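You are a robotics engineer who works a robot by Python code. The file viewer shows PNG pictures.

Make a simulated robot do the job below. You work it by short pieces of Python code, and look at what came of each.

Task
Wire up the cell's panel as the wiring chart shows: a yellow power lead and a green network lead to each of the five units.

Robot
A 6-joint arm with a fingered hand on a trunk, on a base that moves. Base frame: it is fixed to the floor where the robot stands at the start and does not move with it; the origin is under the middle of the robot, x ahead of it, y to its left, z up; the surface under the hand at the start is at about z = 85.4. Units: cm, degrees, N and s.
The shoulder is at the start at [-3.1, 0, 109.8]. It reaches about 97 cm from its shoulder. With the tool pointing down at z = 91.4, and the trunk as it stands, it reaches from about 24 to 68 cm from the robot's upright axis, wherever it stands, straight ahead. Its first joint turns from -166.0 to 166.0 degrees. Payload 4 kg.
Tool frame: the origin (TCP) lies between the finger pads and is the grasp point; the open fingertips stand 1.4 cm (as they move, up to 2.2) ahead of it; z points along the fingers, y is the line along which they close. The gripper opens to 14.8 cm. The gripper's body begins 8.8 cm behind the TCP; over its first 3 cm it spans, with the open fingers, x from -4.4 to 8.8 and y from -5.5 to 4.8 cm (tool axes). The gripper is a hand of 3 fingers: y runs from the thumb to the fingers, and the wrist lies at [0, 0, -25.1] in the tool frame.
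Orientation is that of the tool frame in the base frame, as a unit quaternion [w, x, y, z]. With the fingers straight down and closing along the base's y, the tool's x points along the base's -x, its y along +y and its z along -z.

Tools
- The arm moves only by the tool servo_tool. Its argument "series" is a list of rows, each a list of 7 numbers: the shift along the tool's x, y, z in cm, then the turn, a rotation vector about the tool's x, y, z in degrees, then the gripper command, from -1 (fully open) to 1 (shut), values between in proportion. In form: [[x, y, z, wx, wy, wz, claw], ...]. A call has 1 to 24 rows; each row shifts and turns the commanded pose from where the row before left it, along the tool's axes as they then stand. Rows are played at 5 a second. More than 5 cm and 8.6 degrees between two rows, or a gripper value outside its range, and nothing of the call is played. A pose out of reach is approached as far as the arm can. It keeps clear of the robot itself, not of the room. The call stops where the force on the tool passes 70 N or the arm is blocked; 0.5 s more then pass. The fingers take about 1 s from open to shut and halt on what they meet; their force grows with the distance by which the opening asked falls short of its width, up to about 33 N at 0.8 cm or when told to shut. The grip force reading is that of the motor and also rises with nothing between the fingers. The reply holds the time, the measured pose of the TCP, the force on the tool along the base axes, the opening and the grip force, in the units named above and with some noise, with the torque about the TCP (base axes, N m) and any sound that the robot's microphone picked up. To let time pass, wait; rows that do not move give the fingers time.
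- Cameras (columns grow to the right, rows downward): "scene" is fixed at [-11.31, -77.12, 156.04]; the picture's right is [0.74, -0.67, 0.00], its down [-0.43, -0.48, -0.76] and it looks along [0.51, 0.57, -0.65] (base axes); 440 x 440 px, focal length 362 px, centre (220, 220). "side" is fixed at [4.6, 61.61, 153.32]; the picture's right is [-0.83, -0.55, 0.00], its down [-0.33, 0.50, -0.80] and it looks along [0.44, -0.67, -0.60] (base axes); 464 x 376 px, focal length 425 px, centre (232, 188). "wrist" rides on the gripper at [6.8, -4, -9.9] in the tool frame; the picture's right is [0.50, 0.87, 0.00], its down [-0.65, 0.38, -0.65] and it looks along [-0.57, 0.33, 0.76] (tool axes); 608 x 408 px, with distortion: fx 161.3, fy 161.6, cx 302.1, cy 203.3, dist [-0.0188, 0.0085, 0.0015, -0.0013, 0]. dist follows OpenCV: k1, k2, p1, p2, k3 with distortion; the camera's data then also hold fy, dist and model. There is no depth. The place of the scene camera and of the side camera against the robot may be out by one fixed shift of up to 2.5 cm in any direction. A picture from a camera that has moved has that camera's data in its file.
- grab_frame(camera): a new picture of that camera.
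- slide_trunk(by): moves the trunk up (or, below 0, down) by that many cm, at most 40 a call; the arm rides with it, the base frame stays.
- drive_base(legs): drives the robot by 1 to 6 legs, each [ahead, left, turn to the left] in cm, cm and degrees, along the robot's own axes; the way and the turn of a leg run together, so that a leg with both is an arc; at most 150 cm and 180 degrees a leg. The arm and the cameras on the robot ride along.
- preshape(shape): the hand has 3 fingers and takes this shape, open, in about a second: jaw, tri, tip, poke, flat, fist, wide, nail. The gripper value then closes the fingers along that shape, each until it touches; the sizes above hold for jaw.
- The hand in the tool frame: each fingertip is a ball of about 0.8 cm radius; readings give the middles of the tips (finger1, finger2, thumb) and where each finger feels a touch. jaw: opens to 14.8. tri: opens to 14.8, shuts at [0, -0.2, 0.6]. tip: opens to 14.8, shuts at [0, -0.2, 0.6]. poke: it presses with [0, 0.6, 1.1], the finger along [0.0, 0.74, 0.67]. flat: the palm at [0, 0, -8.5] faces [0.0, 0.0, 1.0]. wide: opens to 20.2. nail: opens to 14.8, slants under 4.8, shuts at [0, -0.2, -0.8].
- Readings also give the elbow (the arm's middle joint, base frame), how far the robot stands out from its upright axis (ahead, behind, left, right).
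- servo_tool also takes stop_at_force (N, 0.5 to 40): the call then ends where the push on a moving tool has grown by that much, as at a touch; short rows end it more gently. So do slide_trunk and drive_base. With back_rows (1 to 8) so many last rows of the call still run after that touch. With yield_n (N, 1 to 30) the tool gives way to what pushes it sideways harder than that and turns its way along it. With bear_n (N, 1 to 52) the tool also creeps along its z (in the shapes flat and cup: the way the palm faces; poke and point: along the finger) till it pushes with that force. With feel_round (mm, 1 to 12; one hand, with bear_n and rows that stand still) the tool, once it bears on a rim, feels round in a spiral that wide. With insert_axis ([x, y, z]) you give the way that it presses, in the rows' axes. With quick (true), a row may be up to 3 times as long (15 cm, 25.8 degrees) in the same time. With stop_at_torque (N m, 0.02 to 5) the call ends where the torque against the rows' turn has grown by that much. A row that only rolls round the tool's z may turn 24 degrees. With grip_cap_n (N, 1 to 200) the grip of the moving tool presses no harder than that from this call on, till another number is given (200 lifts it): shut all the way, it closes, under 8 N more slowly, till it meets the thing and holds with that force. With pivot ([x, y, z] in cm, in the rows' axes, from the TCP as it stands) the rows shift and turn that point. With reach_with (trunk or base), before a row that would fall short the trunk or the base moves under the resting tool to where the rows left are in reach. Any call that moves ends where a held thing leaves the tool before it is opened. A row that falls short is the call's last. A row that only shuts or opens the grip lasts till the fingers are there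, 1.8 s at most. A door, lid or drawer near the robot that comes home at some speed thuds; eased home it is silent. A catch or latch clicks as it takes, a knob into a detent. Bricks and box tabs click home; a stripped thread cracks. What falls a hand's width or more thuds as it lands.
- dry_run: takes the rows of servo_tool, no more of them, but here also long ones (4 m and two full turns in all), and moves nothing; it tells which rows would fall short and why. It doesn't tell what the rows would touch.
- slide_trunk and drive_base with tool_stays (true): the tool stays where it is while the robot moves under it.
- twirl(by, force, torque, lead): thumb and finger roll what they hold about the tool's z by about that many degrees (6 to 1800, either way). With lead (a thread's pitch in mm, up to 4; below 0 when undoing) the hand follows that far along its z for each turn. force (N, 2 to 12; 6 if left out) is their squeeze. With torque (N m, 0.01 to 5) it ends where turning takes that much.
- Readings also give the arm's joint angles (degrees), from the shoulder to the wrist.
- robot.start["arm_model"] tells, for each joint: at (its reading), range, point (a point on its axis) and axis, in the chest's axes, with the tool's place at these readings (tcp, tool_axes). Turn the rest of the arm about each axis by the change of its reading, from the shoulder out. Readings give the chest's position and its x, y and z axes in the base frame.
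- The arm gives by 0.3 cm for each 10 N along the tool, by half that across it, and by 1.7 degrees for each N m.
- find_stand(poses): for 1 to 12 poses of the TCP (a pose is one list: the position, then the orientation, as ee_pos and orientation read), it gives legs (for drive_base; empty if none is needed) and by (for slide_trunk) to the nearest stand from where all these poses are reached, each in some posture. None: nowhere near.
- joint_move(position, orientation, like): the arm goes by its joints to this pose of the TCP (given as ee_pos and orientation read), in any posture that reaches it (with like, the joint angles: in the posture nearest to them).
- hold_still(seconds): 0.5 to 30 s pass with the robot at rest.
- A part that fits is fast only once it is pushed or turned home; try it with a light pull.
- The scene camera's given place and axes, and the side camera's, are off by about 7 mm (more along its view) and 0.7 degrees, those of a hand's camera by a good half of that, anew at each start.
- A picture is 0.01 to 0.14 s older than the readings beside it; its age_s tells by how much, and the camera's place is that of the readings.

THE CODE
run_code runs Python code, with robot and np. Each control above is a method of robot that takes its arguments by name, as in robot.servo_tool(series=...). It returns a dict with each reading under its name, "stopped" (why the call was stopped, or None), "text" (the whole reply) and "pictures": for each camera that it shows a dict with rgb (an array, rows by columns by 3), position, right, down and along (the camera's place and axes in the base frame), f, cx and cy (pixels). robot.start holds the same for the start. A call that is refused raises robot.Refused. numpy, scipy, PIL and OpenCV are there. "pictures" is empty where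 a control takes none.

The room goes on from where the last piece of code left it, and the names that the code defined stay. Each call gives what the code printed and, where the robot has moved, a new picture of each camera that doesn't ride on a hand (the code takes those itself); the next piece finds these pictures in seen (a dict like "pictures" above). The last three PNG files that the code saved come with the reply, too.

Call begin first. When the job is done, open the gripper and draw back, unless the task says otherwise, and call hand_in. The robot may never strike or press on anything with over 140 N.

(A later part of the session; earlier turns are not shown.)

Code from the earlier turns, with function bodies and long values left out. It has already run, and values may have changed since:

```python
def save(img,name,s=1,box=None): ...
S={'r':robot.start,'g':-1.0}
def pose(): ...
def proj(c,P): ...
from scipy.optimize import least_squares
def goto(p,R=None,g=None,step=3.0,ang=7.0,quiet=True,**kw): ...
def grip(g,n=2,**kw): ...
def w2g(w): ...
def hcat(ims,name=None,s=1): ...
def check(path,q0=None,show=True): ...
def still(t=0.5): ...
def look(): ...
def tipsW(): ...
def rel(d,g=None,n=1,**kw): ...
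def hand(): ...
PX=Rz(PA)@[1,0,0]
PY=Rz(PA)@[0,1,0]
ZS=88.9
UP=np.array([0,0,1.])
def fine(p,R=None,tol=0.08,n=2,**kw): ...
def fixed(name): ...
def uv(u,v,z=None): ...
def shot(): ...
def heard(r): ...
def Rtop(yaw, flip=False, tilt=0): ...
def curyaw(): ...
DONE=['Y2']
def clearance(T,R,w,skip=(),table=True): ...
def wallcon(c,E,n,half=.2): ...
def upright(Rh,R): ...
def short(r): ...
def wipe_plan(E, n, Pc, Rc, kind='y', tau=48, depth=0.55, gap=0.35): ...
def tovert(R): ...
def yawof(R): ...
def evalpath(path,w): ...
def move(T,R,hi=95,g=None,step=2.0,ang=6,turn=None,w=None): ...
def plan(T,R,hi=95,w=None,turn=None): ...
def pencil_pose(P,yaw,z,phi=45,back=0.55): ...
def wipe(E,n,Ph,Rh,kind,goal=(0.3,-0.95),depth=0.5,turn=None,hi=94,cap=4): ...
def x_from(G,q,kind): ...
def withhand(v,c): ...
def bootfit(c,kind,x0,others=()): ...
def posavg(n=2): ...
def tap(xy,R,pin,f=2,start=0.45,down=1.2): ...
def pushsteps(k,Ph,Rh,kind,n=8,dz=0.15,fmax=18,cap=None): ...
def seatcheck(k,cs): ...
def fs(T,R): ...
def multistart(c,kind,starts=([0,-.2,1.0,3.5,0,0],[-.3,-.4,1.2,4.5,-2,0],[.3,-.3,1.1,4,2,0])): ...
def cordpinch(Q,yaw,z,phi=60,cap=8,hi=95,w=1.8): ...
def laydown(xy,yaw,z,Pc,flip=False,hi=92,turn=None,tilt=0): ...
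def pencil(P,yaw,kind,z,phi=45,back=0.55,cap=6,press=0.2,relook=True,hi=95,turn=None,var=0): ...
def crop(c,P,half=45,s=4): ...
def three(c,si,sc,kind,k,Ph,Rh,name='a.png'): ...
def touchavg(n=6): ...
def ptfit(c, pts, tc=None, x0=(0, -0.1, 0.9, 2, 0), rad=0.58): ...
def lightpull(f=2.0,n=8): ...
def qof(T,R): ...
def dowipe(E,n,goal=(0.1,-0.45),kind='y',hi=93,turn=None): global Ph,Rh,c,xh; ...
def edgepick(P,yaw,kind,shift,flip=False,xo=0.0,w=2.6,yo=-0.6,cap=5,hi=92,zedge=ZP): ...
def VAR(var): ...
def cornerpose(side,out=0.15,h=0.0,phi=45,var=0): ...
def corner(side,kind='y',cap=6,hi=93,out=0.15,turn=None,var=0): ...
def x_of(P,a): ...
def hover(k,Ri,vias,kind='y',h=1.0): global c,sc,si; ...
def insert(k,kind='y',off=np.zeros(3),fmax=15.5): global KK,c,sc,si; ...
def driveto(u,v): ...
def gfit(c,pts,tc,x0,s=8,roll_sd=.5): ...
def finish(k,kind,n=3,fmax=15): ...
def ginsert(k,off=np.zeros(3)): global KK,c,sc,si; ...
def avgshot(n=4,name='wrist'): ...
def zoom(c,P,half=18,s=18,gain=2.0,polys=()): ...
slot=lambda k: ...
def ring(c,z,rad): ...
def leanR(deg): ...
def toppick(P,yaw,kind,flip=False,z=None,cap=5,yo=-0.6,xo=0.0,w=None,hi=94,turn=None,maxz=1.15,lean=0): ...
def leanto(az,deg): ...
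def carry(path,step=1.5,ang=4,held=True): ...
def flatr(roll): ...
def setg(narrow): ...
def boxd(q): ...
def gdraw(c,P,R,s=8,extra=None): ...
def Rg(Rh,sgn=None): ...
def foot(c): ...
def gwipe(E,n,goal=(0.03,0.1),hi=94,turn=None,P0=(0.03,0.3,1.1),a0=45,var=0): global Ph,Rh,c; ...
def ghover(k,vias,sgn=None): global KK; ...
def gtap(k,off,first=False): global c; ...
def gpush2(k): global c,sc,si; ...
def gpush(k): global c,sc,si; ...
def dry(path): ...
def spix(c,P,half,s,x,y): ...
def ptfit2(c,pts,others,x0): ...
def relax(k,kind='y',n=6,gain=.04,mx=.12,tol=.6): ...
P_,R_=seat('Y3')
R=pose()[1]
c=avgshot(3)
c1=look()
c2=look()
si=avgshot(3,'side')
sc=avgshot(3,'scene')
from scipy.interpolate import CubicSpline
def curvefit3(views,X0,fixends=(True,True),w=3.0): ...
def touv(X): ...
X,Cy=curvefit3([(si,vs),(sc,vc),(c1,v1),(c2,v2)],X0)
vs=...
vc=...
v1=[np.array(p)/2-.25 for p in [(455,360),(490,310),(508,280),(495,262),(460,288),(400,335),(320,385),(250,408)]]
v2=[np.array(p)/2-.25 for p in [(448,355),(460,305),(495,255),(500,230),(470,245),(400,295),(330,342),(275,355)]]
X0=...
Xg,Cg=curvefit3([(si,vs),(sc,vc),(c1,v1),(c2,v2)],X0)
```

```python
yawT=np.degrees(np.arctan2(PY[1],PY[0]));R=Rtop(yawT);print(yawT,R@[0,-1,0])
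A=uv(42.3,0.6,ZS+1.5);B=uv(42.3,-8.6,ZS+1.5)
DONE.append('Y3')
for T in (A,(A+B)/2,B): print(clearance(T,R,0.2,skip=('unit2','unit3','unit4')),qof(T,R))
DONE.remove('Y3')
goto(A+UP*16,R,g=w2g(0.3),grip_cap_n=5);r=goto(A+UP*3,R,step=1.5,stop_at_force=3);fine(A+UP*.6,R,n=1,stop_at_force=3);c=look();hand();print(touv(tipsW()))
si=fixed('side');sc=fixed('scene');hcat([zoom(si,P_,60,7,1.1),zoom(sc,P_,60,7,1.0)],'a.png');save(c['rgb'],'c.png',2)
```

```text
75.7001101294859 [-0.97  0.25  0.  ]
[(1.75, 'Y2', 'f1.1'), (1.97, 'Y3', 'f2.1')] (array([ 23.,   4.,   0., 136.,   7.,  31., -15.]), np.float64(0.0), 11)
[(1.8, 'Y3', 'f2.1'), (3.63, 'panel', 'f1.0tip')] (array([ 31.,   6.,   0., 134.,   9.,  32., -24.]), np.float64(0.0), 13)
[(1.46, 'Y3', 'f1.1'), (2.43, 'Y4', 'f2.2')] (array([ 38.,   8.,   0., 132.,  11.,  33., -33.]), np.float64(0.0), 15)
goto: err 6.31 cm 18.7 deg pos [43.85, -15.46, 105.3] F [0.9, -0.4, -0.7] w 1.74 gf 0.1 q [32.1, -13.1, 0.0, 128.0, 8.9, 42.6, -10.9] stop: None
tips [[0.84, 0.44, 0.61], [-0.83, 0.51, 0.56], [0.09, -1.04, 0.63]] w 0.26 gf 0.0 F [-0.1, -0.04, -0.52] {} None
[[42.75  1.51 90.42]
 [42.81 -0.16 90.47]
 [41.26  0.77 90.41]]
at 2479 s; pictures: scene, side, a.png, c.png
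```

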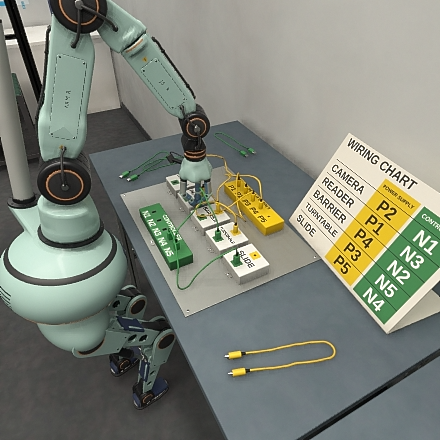

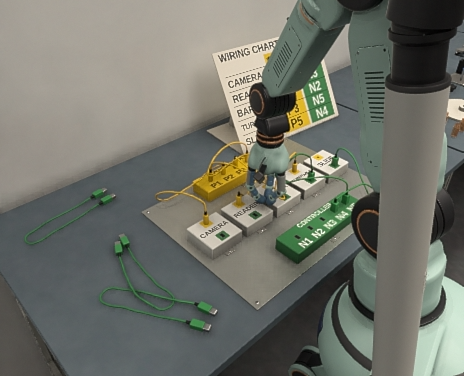

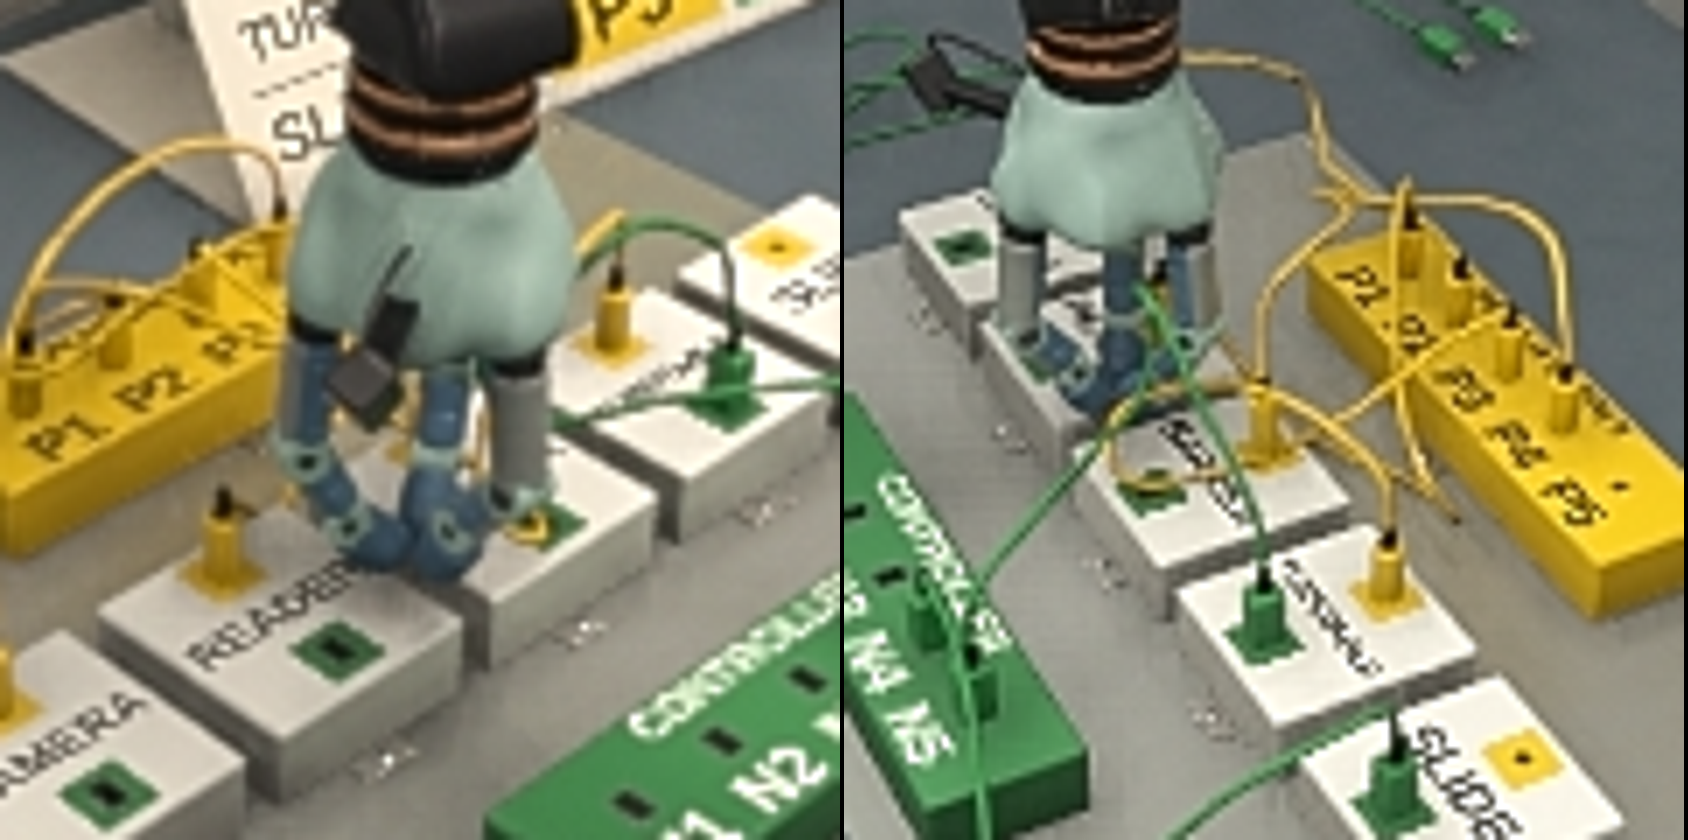

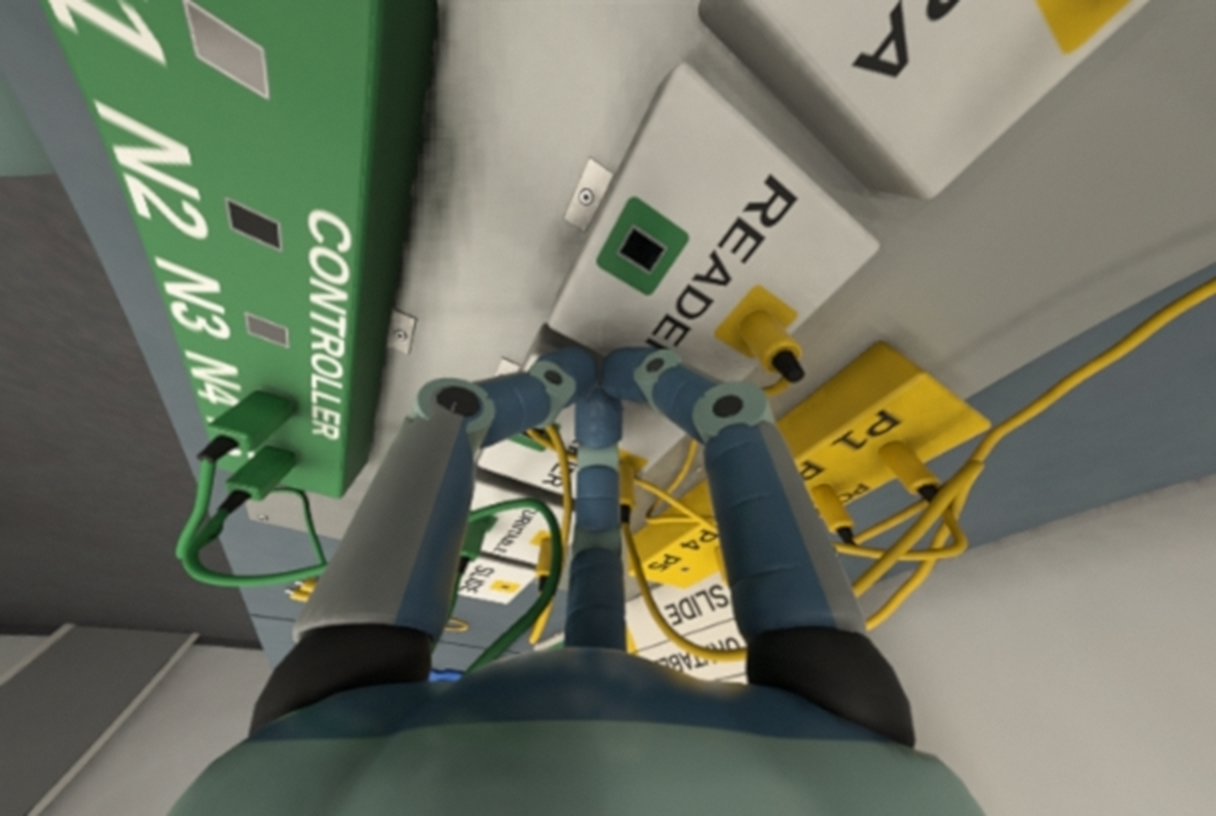

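```python
A2=A+UP*0.03;B2=B+UP*0.03
fine(A2,R,n=1,stop_at_force=3);print(touv(tipsW()))
ims=[]
for s in (.45,.72,1):
    r=goto(A2+(B2-A2)*s,R,step=.5,stop_at_force=4);c=look();hand();print(touv(tipsW())[1]);sc=fixed('scene');ims.append(zoom(sc,P_,40,7,1.0))
    if r['stopped']: break
hcat(ims,'a.png');save(c['rgb'],'c.png',2)
```

```text
[[42.77  1.26 89.74]
 [42.84 -0.41 89.79]
 [41.29  0.5  89.72]]
tips [[0.84, 0.44, 0.61], [-0.83, 0.51, 0.56], [0.09, -1.04, 0.63]] w 0.26 gf 0.0 F [-0.3, 0.65, 0.49] {} None
[42.76 -4.3  89.84]
tips [[0.84, 0.44, 0.61], [-0.83, 0.51, 0.56], [0.0, -0.99, 0.47]] w 0.47 gf 0.1 F [-0.21, 0.55, 0.33] {} None
[42.94 -6.98 89.89]
tips [[0.84, 0.44, 0.61], [-0.83, 0.51, 0.56], [0.07, -0.98, 0.58]] w 0.24 gf 0.1 F [-0.22, 0.82, 0.26] {} None
[42.81 -9.4  89.87]
at 2488 s; pictures: scene, side, a.png, c.png
```

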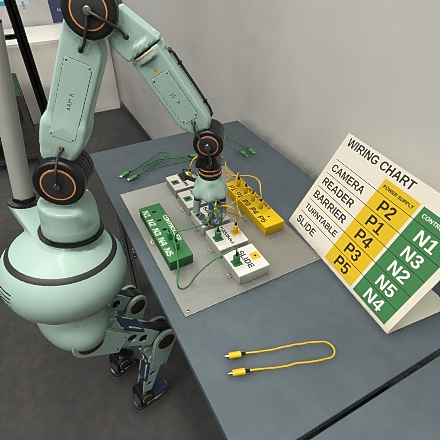

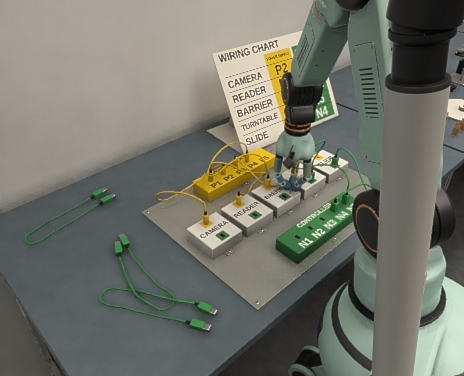

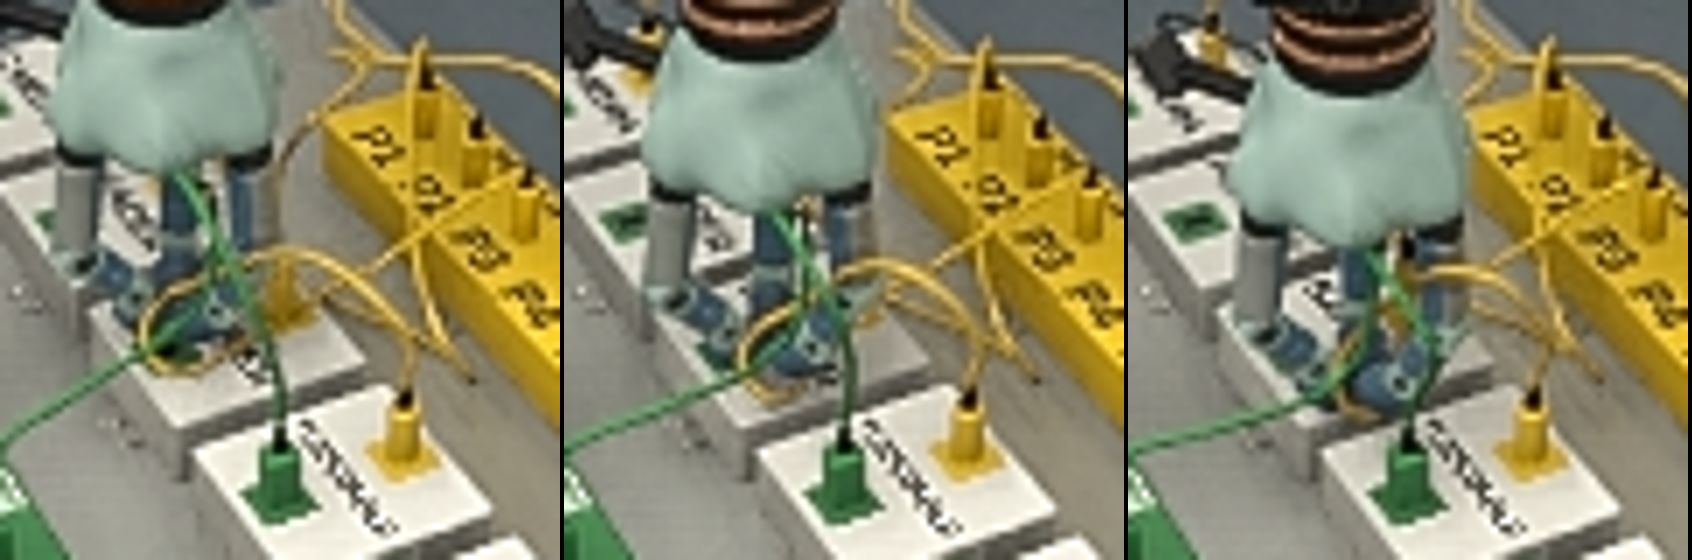

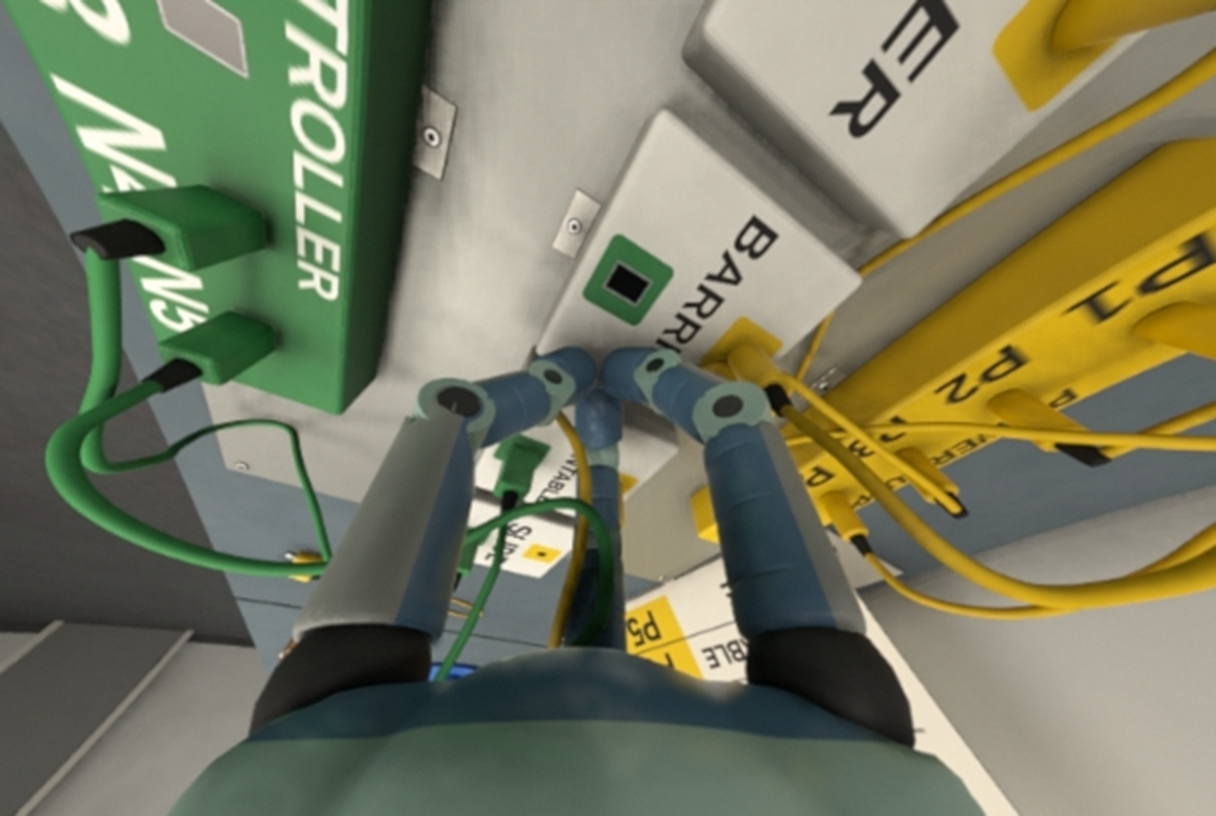

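```python
c=avgshot(3);si=avgshot(3,'side');sc=avgshot(3,'scene')
hcat([zoom(c,P_,45,8,1.2),zoom(si,P_,25,11,1.2),zoom(sc,P_,25,11,1.1)],'a.png')
```

```text
at 2488 s; pictures: a.png
```

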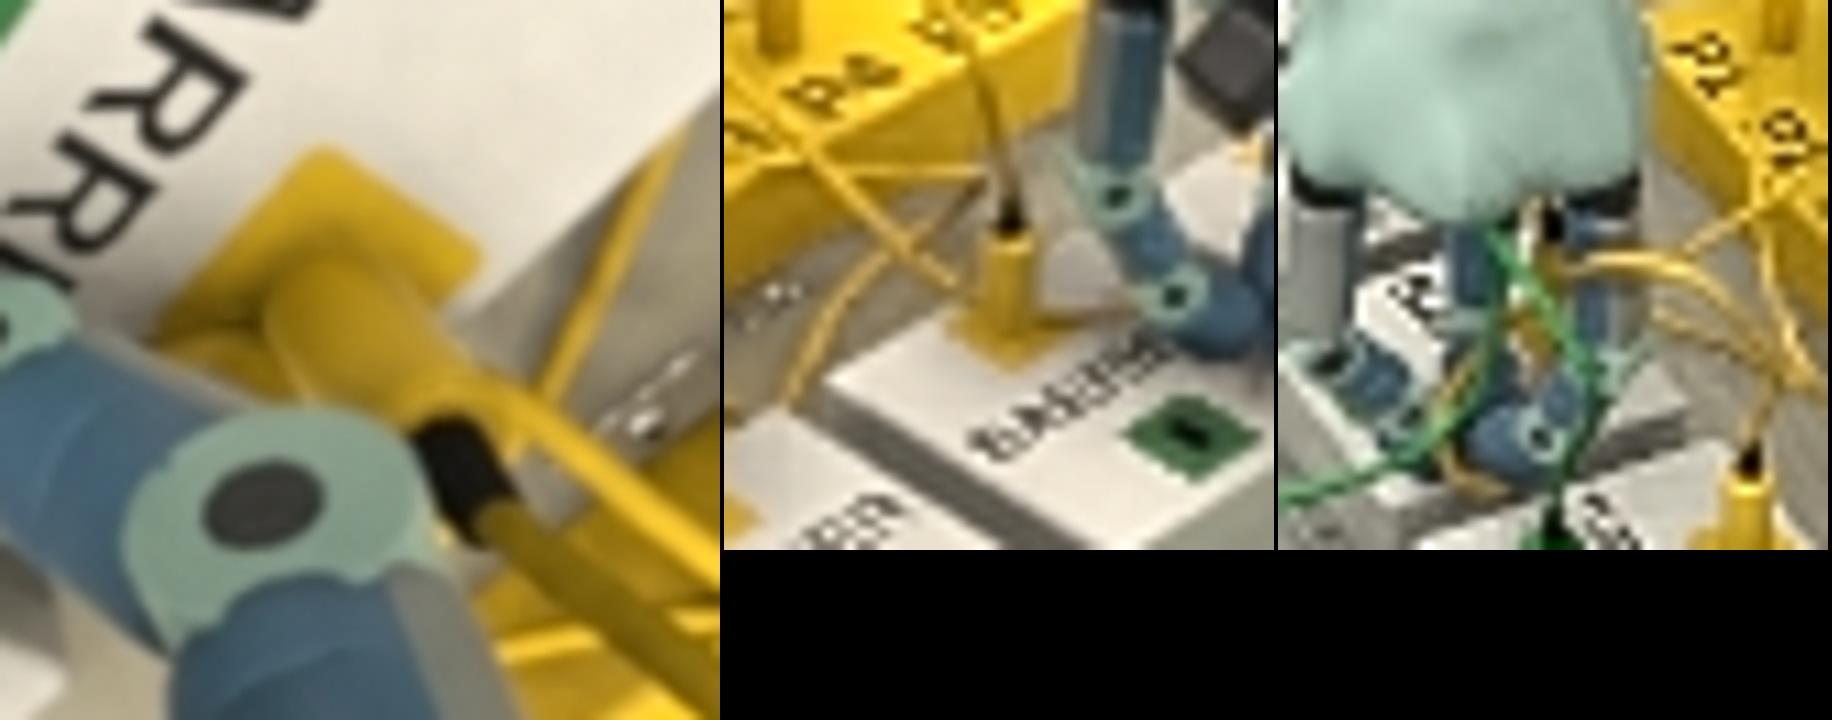

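```python
r=goto(B2+UP*.8,R,step=.5,stop_at_force=4);r=goto(A2+UP*1.5,R,step=1,stop_at_force=4);r=goto(A2+UP*14,R,step=2,stop_at_force=4);c=look();hand()
si=avgshot(2,'side');sc=avgshot(2,'scene')
hcat([zoom(si,P_,60,7,1.1),zoom(sc,P_,60,7,1.0)],'a.png');save(c['rgb'],'c.png',2)
DONE.append('Y3')
for yaw in (76,46,16,-14,-44,106,136,166):
    Rr=Rtop(yaw);print(yaw,[clearance(uv(52.3,v,91.2),Rr,.2)[0] for v in (-2,-5,-8)],qof(uv(52.3,-5,91.2),Rr))
DONE.remove('Y3')
```

```text
tips [[0.84, 0.44, 0.61], [-0.83, 0.51, 0.56], [-0.01, -0.94, 0.65]] w 0.31 gf 0.2 F [0.06, 0.17, 0.06] {} None
76 [(2.24, 'Y3', 'f3.1'), (1.22, 'Y3', 'f3.1'), (2.27, 'psu', 'f2.0tip')] (array([ 28.,  16.,   0., 115.,   7.,  40., -20.]), np.float64(0.0), 32)
46 [(1.98, 'psu', 'f1.0tip'), (1.76, 'Y3', 'f3.1'), (1.91, 'Y3', 'f3.1')] (array([ 28.,  16.,   0., 115.,   7.,  40.,  10.]), np.float64(0.0), 32)
16 [(1.87, 'psu', 'f1.0tip'), (1.87, 'psu', 'f1.0tip'), (1.87, 'psu', 'f1.0tip')] (array([ 28.,  16.,   0., 115.,   7.,  40.,  40.]), np.float64(0.0), 32)
-14 [(1.74, 'Y3', 'f2.1'), (1.98, 'psu', 'f1.0tip'), (1.98, 'psu', 'f1.0tip')] (array([ 28.,  16.,   0., 115.,   7.,  40.,  70.]), np.float64(0.0), 32)
-44 [(2.24, 'Y3', 'f2.1'), (1.22, 'Y3', 'f2.1'), (2.27, 'psu', 'f1.0tip')] (array([ 28.,  16.,   0., 115.,   7.,  40., 100.]), np.float64(0.0), 32)
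106 [(1.74, 'Y3', 'f3.1'), (1.98, 'psu', 'f2.0tip'), (1.98, 'psu', 'f2.0tip')] (array([ 28.,  16.,   0., 115.,   7.,  40., -50.]), np.float64(0.0), 32)
136 [(1.87, 'psu', 'f2.0tip'), (1.87, 'psu', 'f2.0tip'), (1.87, 'psu', 'f2.0tip')] (array([ 28.,  16.,   0., 115.,   7.,  40., -80.]), np.float64(0.0), 32)
166 [(1.98, 'psu', 'f2.0tip'), (1.76, 'Y3', 'f1.1'), (1.91, 'Y3', 'f1.1')] (array([  28.,   16.,    0.,  115.,    7.,   40., -110.]), np.float64(0.0), 32)
at 2498 s; pictures: scene, side, a.png, c.png
```

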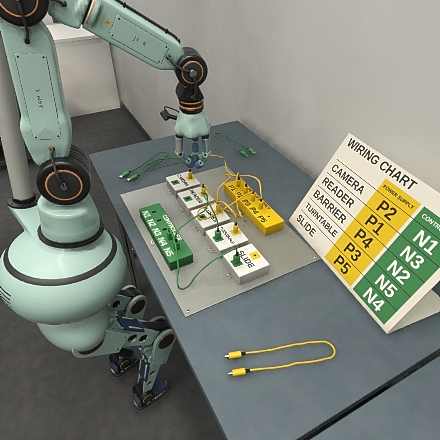

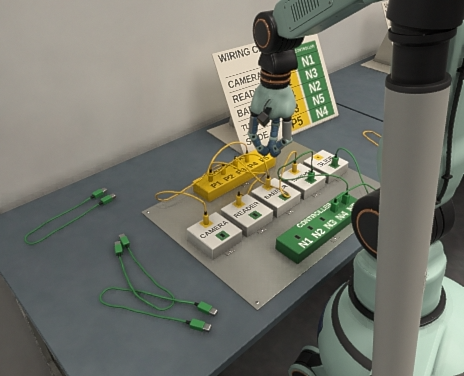

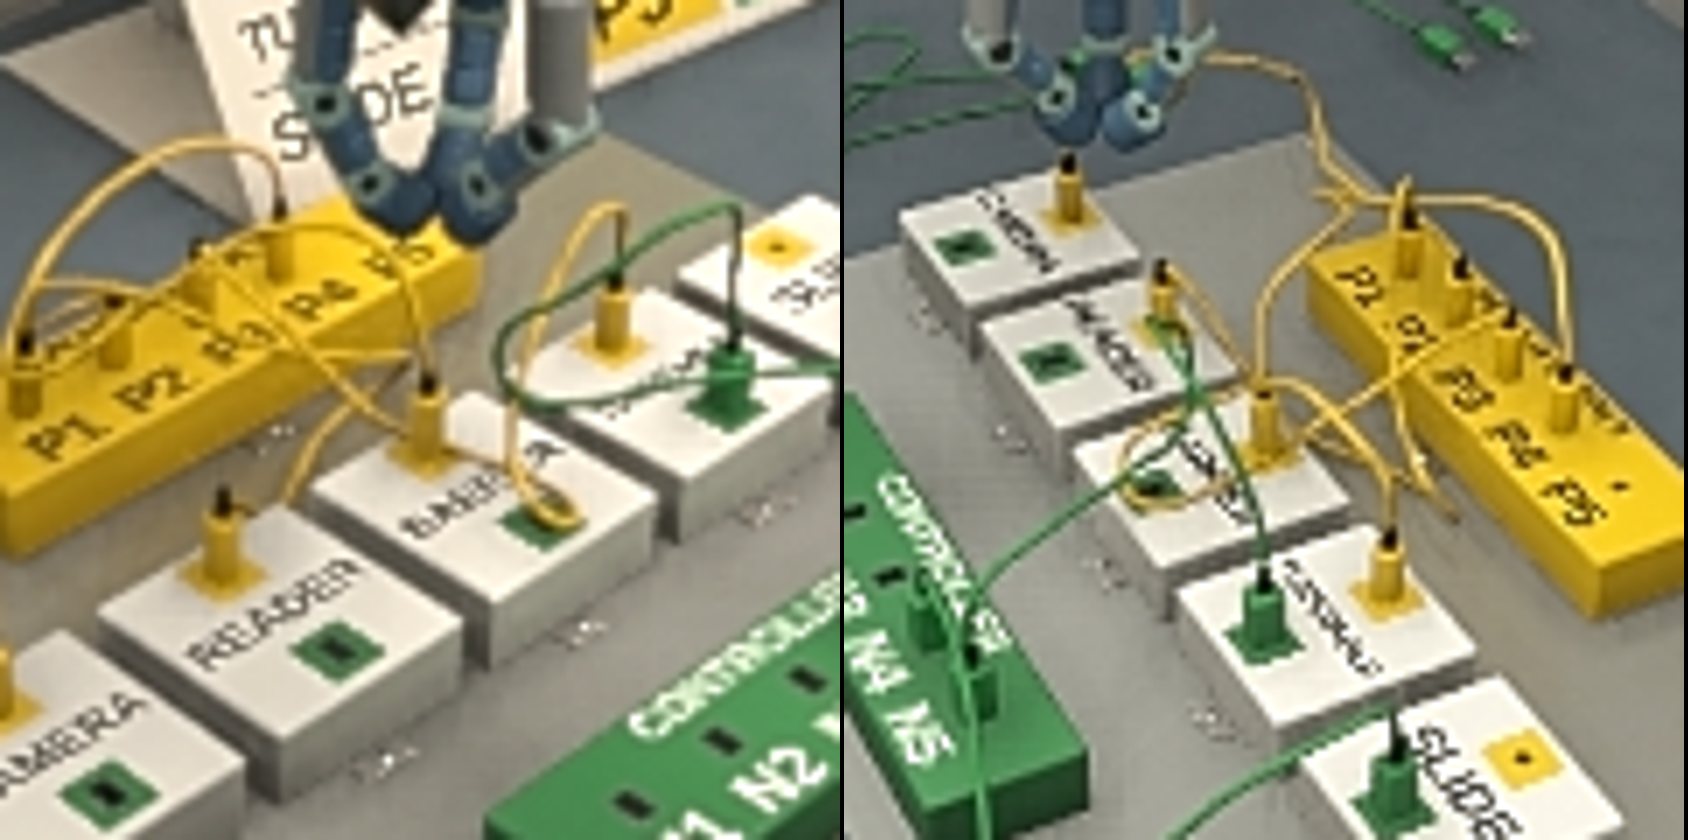

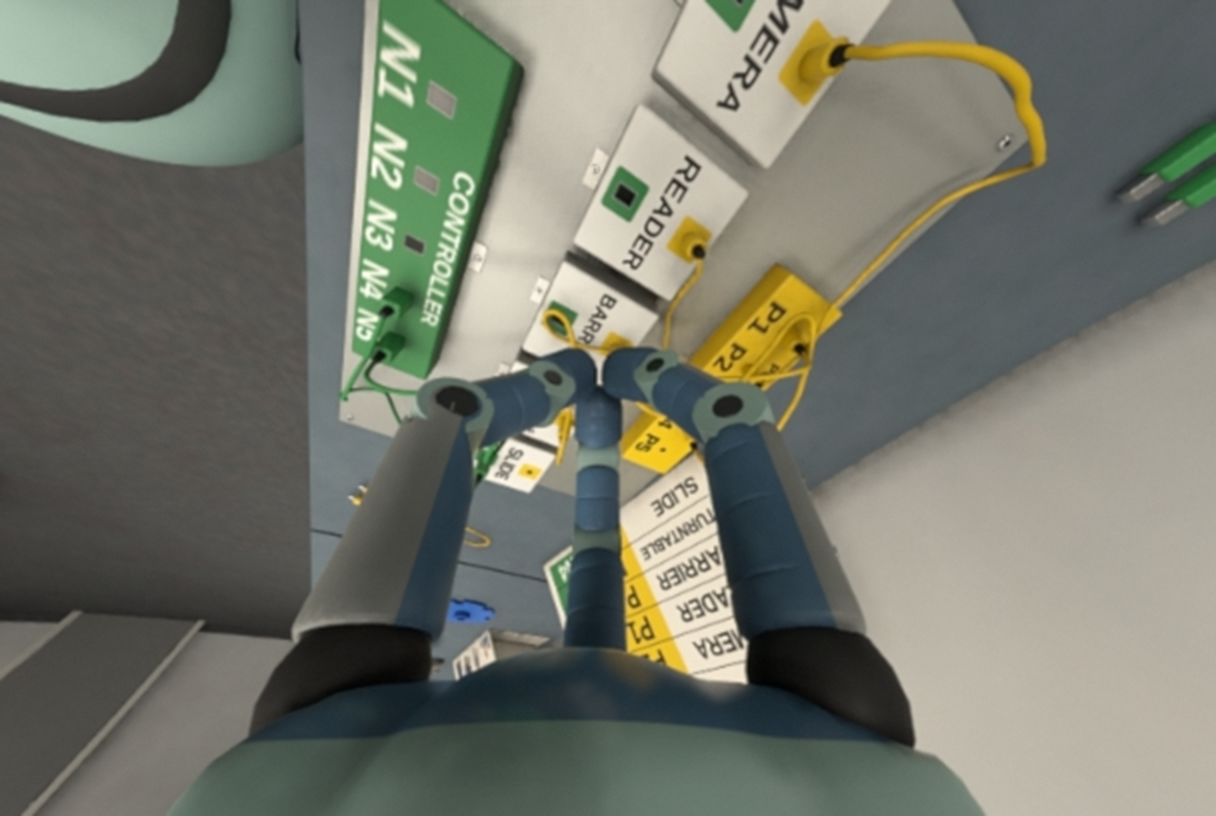

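```python
R=Rtop(-14.3);A=uv(52.0,-1.9,89.3);B=uv(52.0,-6.8,89.3)
DONE.append('Y3');print([clearance(T,R,.2) for T in (A,(A+B)/2,B)]);DONE.remove('Y3')
path=[(pose()[0]+UP*2,Rtop(40)),(A+UP*16,R)]
print(check(path+[(A,R),(B,R)]));carry(path,step=2,ang=6,held=False)
r=goto(A+UP*5,R,step=1.2,stop_at_force=3);c1=look();sc1=fixed('scene')
if not r['stopped']: r=goto(A,R,step=.7,stop_at_force=3)
c=look();hand();si=fixed('side');sc=fixed('scene')
hcat([zoom(si,P_,50,7,1.1),zoom(sc1,P_,40,7,1.0),zoom(sc,P_,40,7,1.0)],'a.png');save(c['rgb'],'c.png',2)
```

```text
[[(0.32, 'Y3', 'f2.2'), (1.13, 'psu', 'f1.0')], [(0.7, 'Y3', 'f2.1'), (1.13, 'psu', 'f1.0')], [(1.13, 'psu', 'f1.0'), (1.34, 'unit3', 'f2.0')]]
[ 41.   -9.9 106.4] [ 25. -13.   0. 124.   5.  61.  23.] margin 22 err 0.00 j6min 59
[ 49.9 -14.7 105.3] [ 26.   3.   0. 107.   5.  61.  76.] margin 28 err 0.00 j6min 60
[ 49.9 -14.7  89.3] [ 24.  17.   0. 118.   7.  37.  75.] margin 29 err 0.00 j6min 37
[ 48.7 -19.4  89.3] [ 31.  18.   0. 116.   8.  38.  67.] margin 31 err 0.00 j6min 38
True
tips [[0.84, 0.44, 0.61], [-0.78, 0.49, 0.52], [-0.01, -0.94, 0.65]] w 0.28 gf 0.1 F [0.28, -0.1, 1.53] {} None
at 2511 s; pictures: scene, side, a.png, c.png
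```

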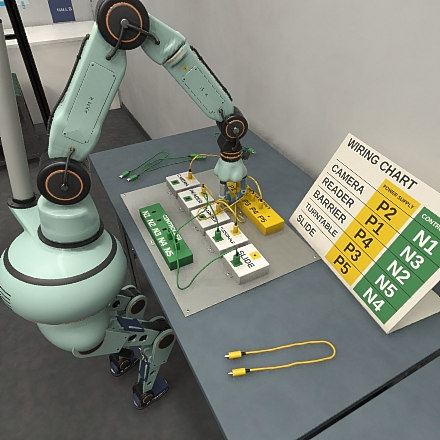

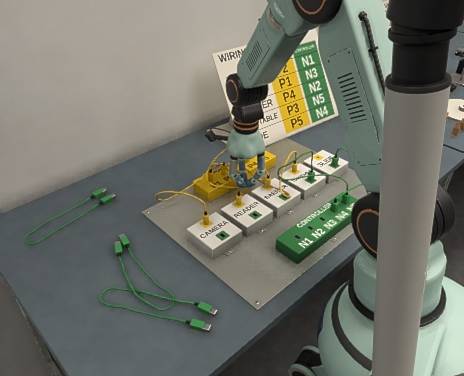

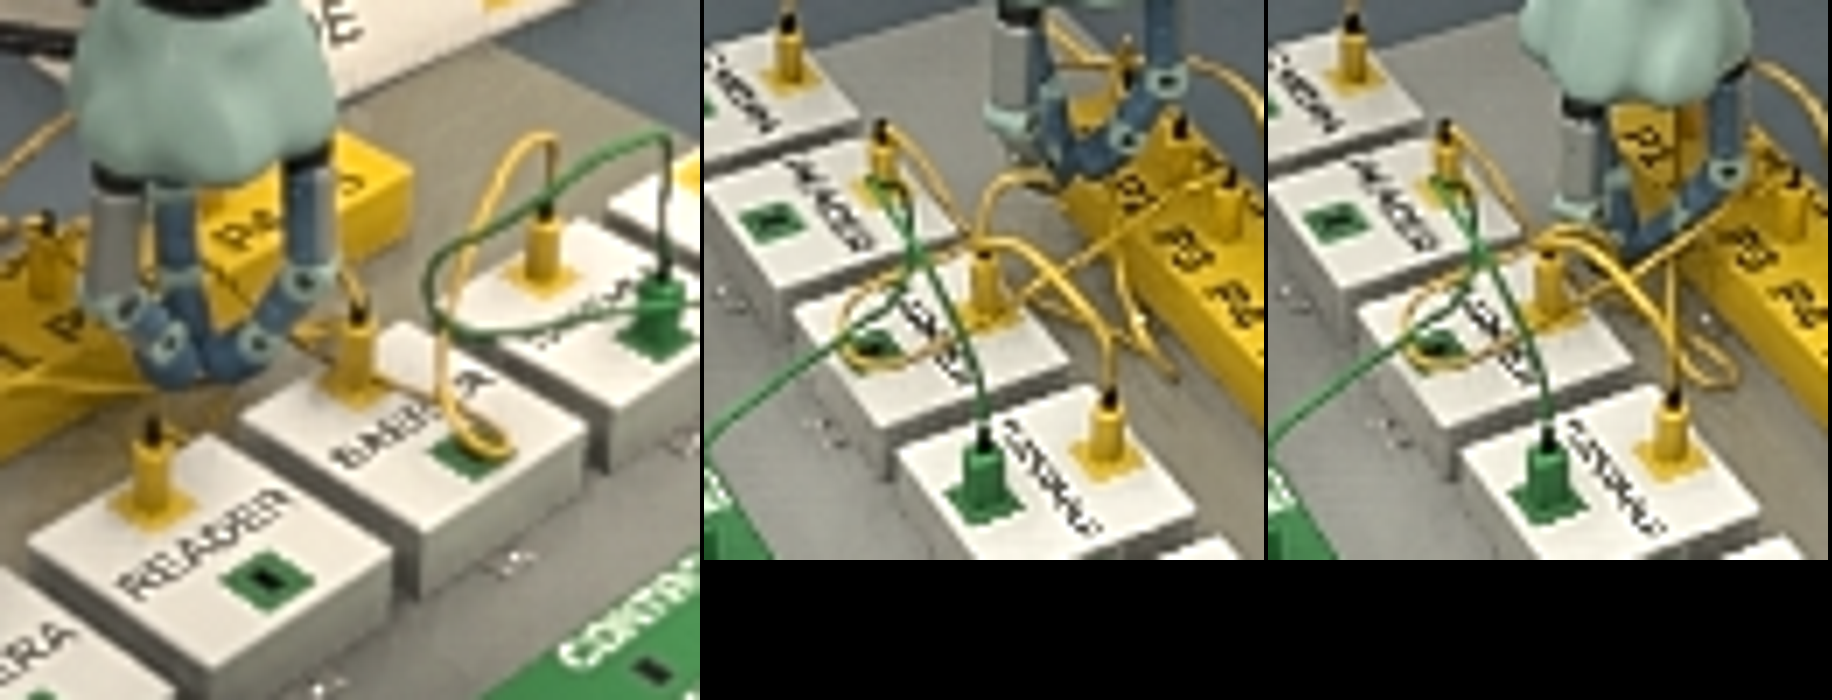

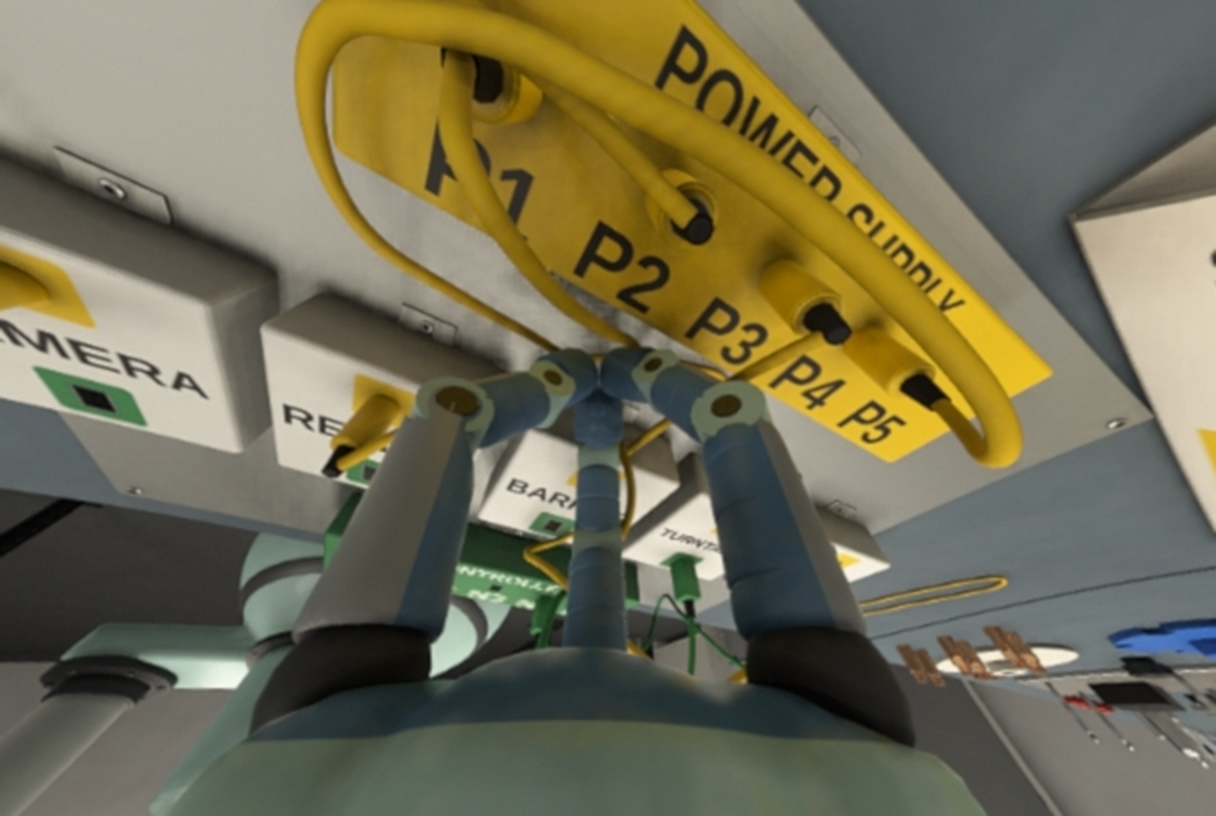

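```python
ims=[]
for v in (-3.2,-4.2,-5.2,-6.2,-7.0):
    r=goto(uv(52.0,v,89.3),R,step=.3,stop_at_force=6);h=heard(r);r2=still();F=np.array(r2['mean force']);print(v,touv(pose()[0]),touv(F),r['stopped'],h)
    si=fixed('side');sc=fixed('scene');ims.append(np.vstack([np.array(zoom(si,P_,18,10,1.2)),np.array(zoom(sc,P_,18,10,1.0))]))
    if r['stopped'] or np.linalg.norm(F)>7: break
hcat(ims,'a.png');c=shot();save(c['rgb'],'c.png',2)
```

```text
-3.2 [52.   -3.05 89.31] [0.31 0.84 1.79] None []
-4.2 [52.07 -4.24 89.24] [0.35 2.51 1.53] None []
-5.2 [51.87 -5.31 89.28] [0.57 1.37 1.46] None []
-6.2 [52.04 -6.07 89.27] [0.37 0.84 0.48] None []
-7.0 [51.92 -7.12 89.26] [0.86 1.29 0.66] None []
at 2524 s; pictures: scene, side, a.png, c.png
```

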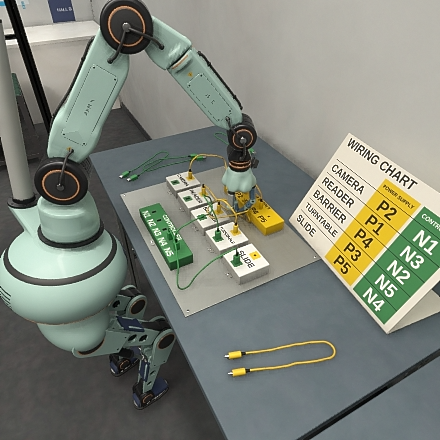

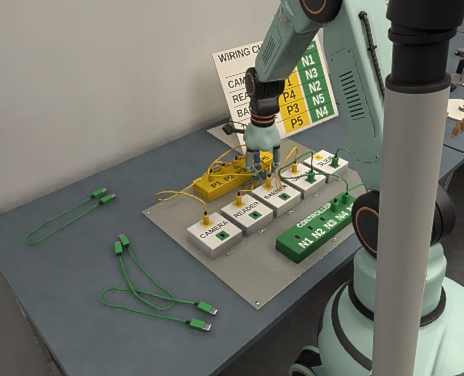

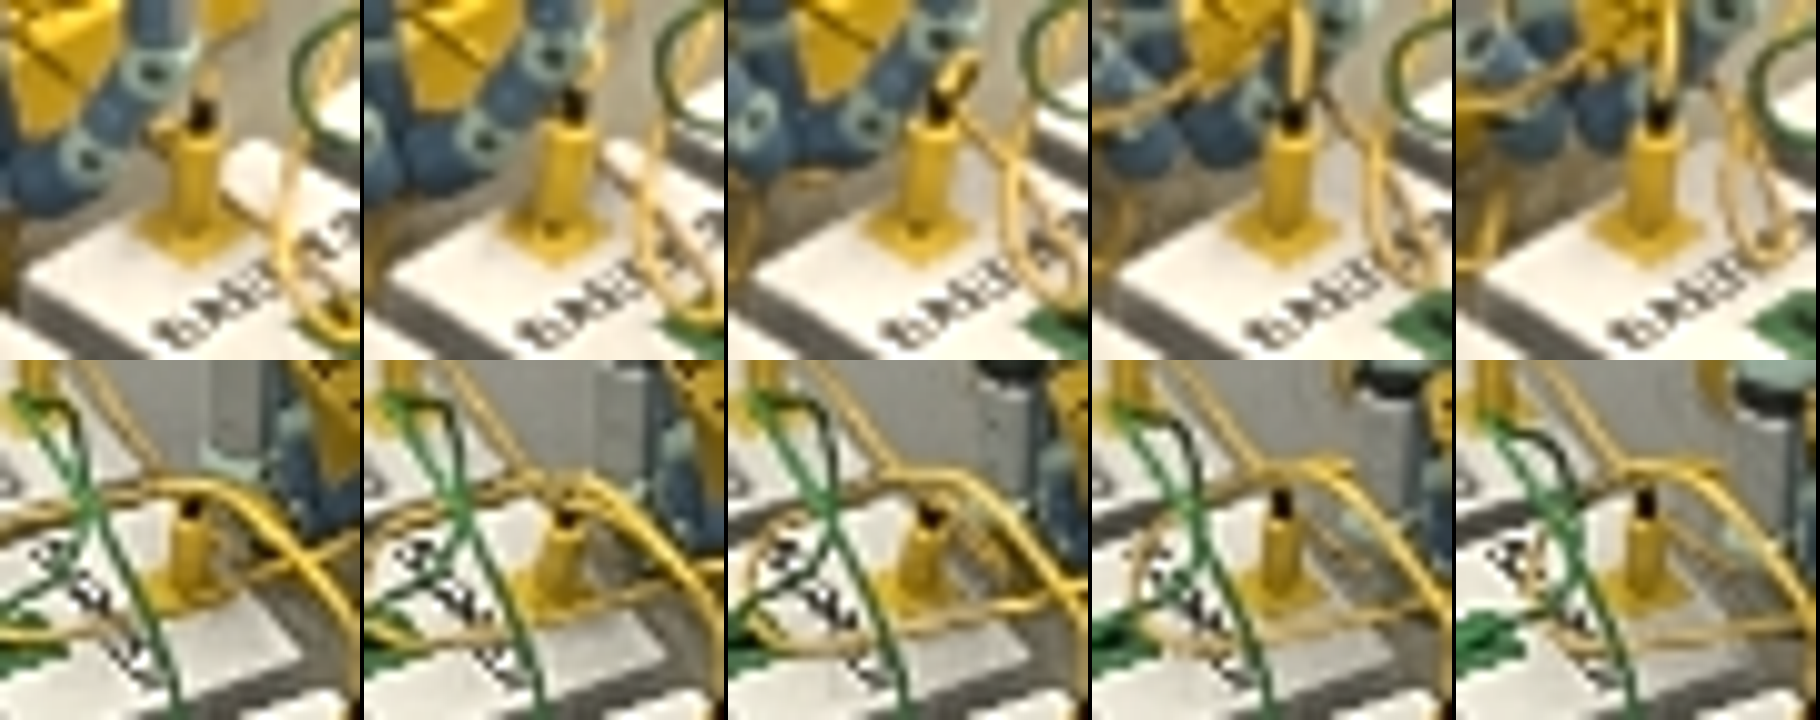

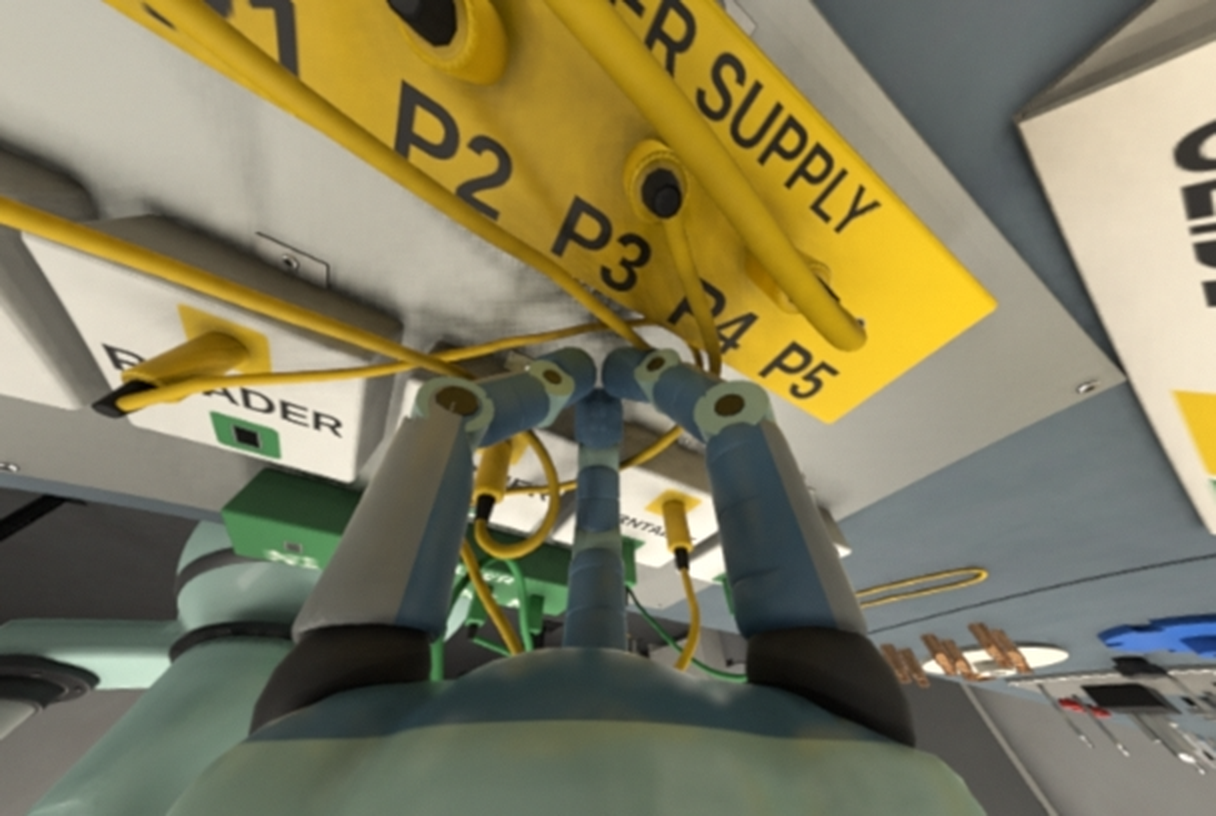

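```python
ims=[]
for u_,v in ((52.2,-8.2),(52.4,-9.4),(52.6,-10.6),(52.7,-11.8)):
    T=uv(u_,v,89.3);cl=clearance(T,R,.2);print(cl)
    if cl[0][0]<.3: break
    r=goto(T,R,step=.4,stop_at_force=4);h=heard(r);r2=still();F=np.array(r2['mean force']);print(v,touv(pose()[0]),touv(F),r['stopped'],h)
    si=fixed('side');sc=fixed('scene');Q=uv(46,-9,91);ims.append(np.vstack([np.array(zoom(si,Q,28,8,1.2)),np.array(zoom(sc,Q,28,8,1.0))]))
    if r['stopped'] or np.linalg.norm(F)>5: break
hcat(ims,'a.png');c=shot();save(c['rgb'],'c.png',2)
```

```text
[(0.98, 'psu', 'f1.0'), (1.51, 'unit3', 'f2.0')]
-8.2 [52.25 -8.1  89.41] [0.92 1.42 0.62] None []
[(0.83, 'psu', 'f1.0'), (1.69, 'unit4', 'f2.0')]
-9.4 [52.35 -9.62 89.1 ] [0.05 1.18 0.9 ] None []
[(0.7, 'psu', 'f1.0'), (1.34, 'Y4', 'f2.2')]
-10.6 [ 52.62 -10.43  89.56] [0.61 1.99 0.3 ] None []
[(0.6, 'psu', 'f1.0'), (0.83, 'Y4', 'f2.2')]
-11.8 [ 52.83 -11.76  89.26] [0.34 3.62 0.75] None []
at 2533 s; pictures: scene, side, a.png, c.png
```

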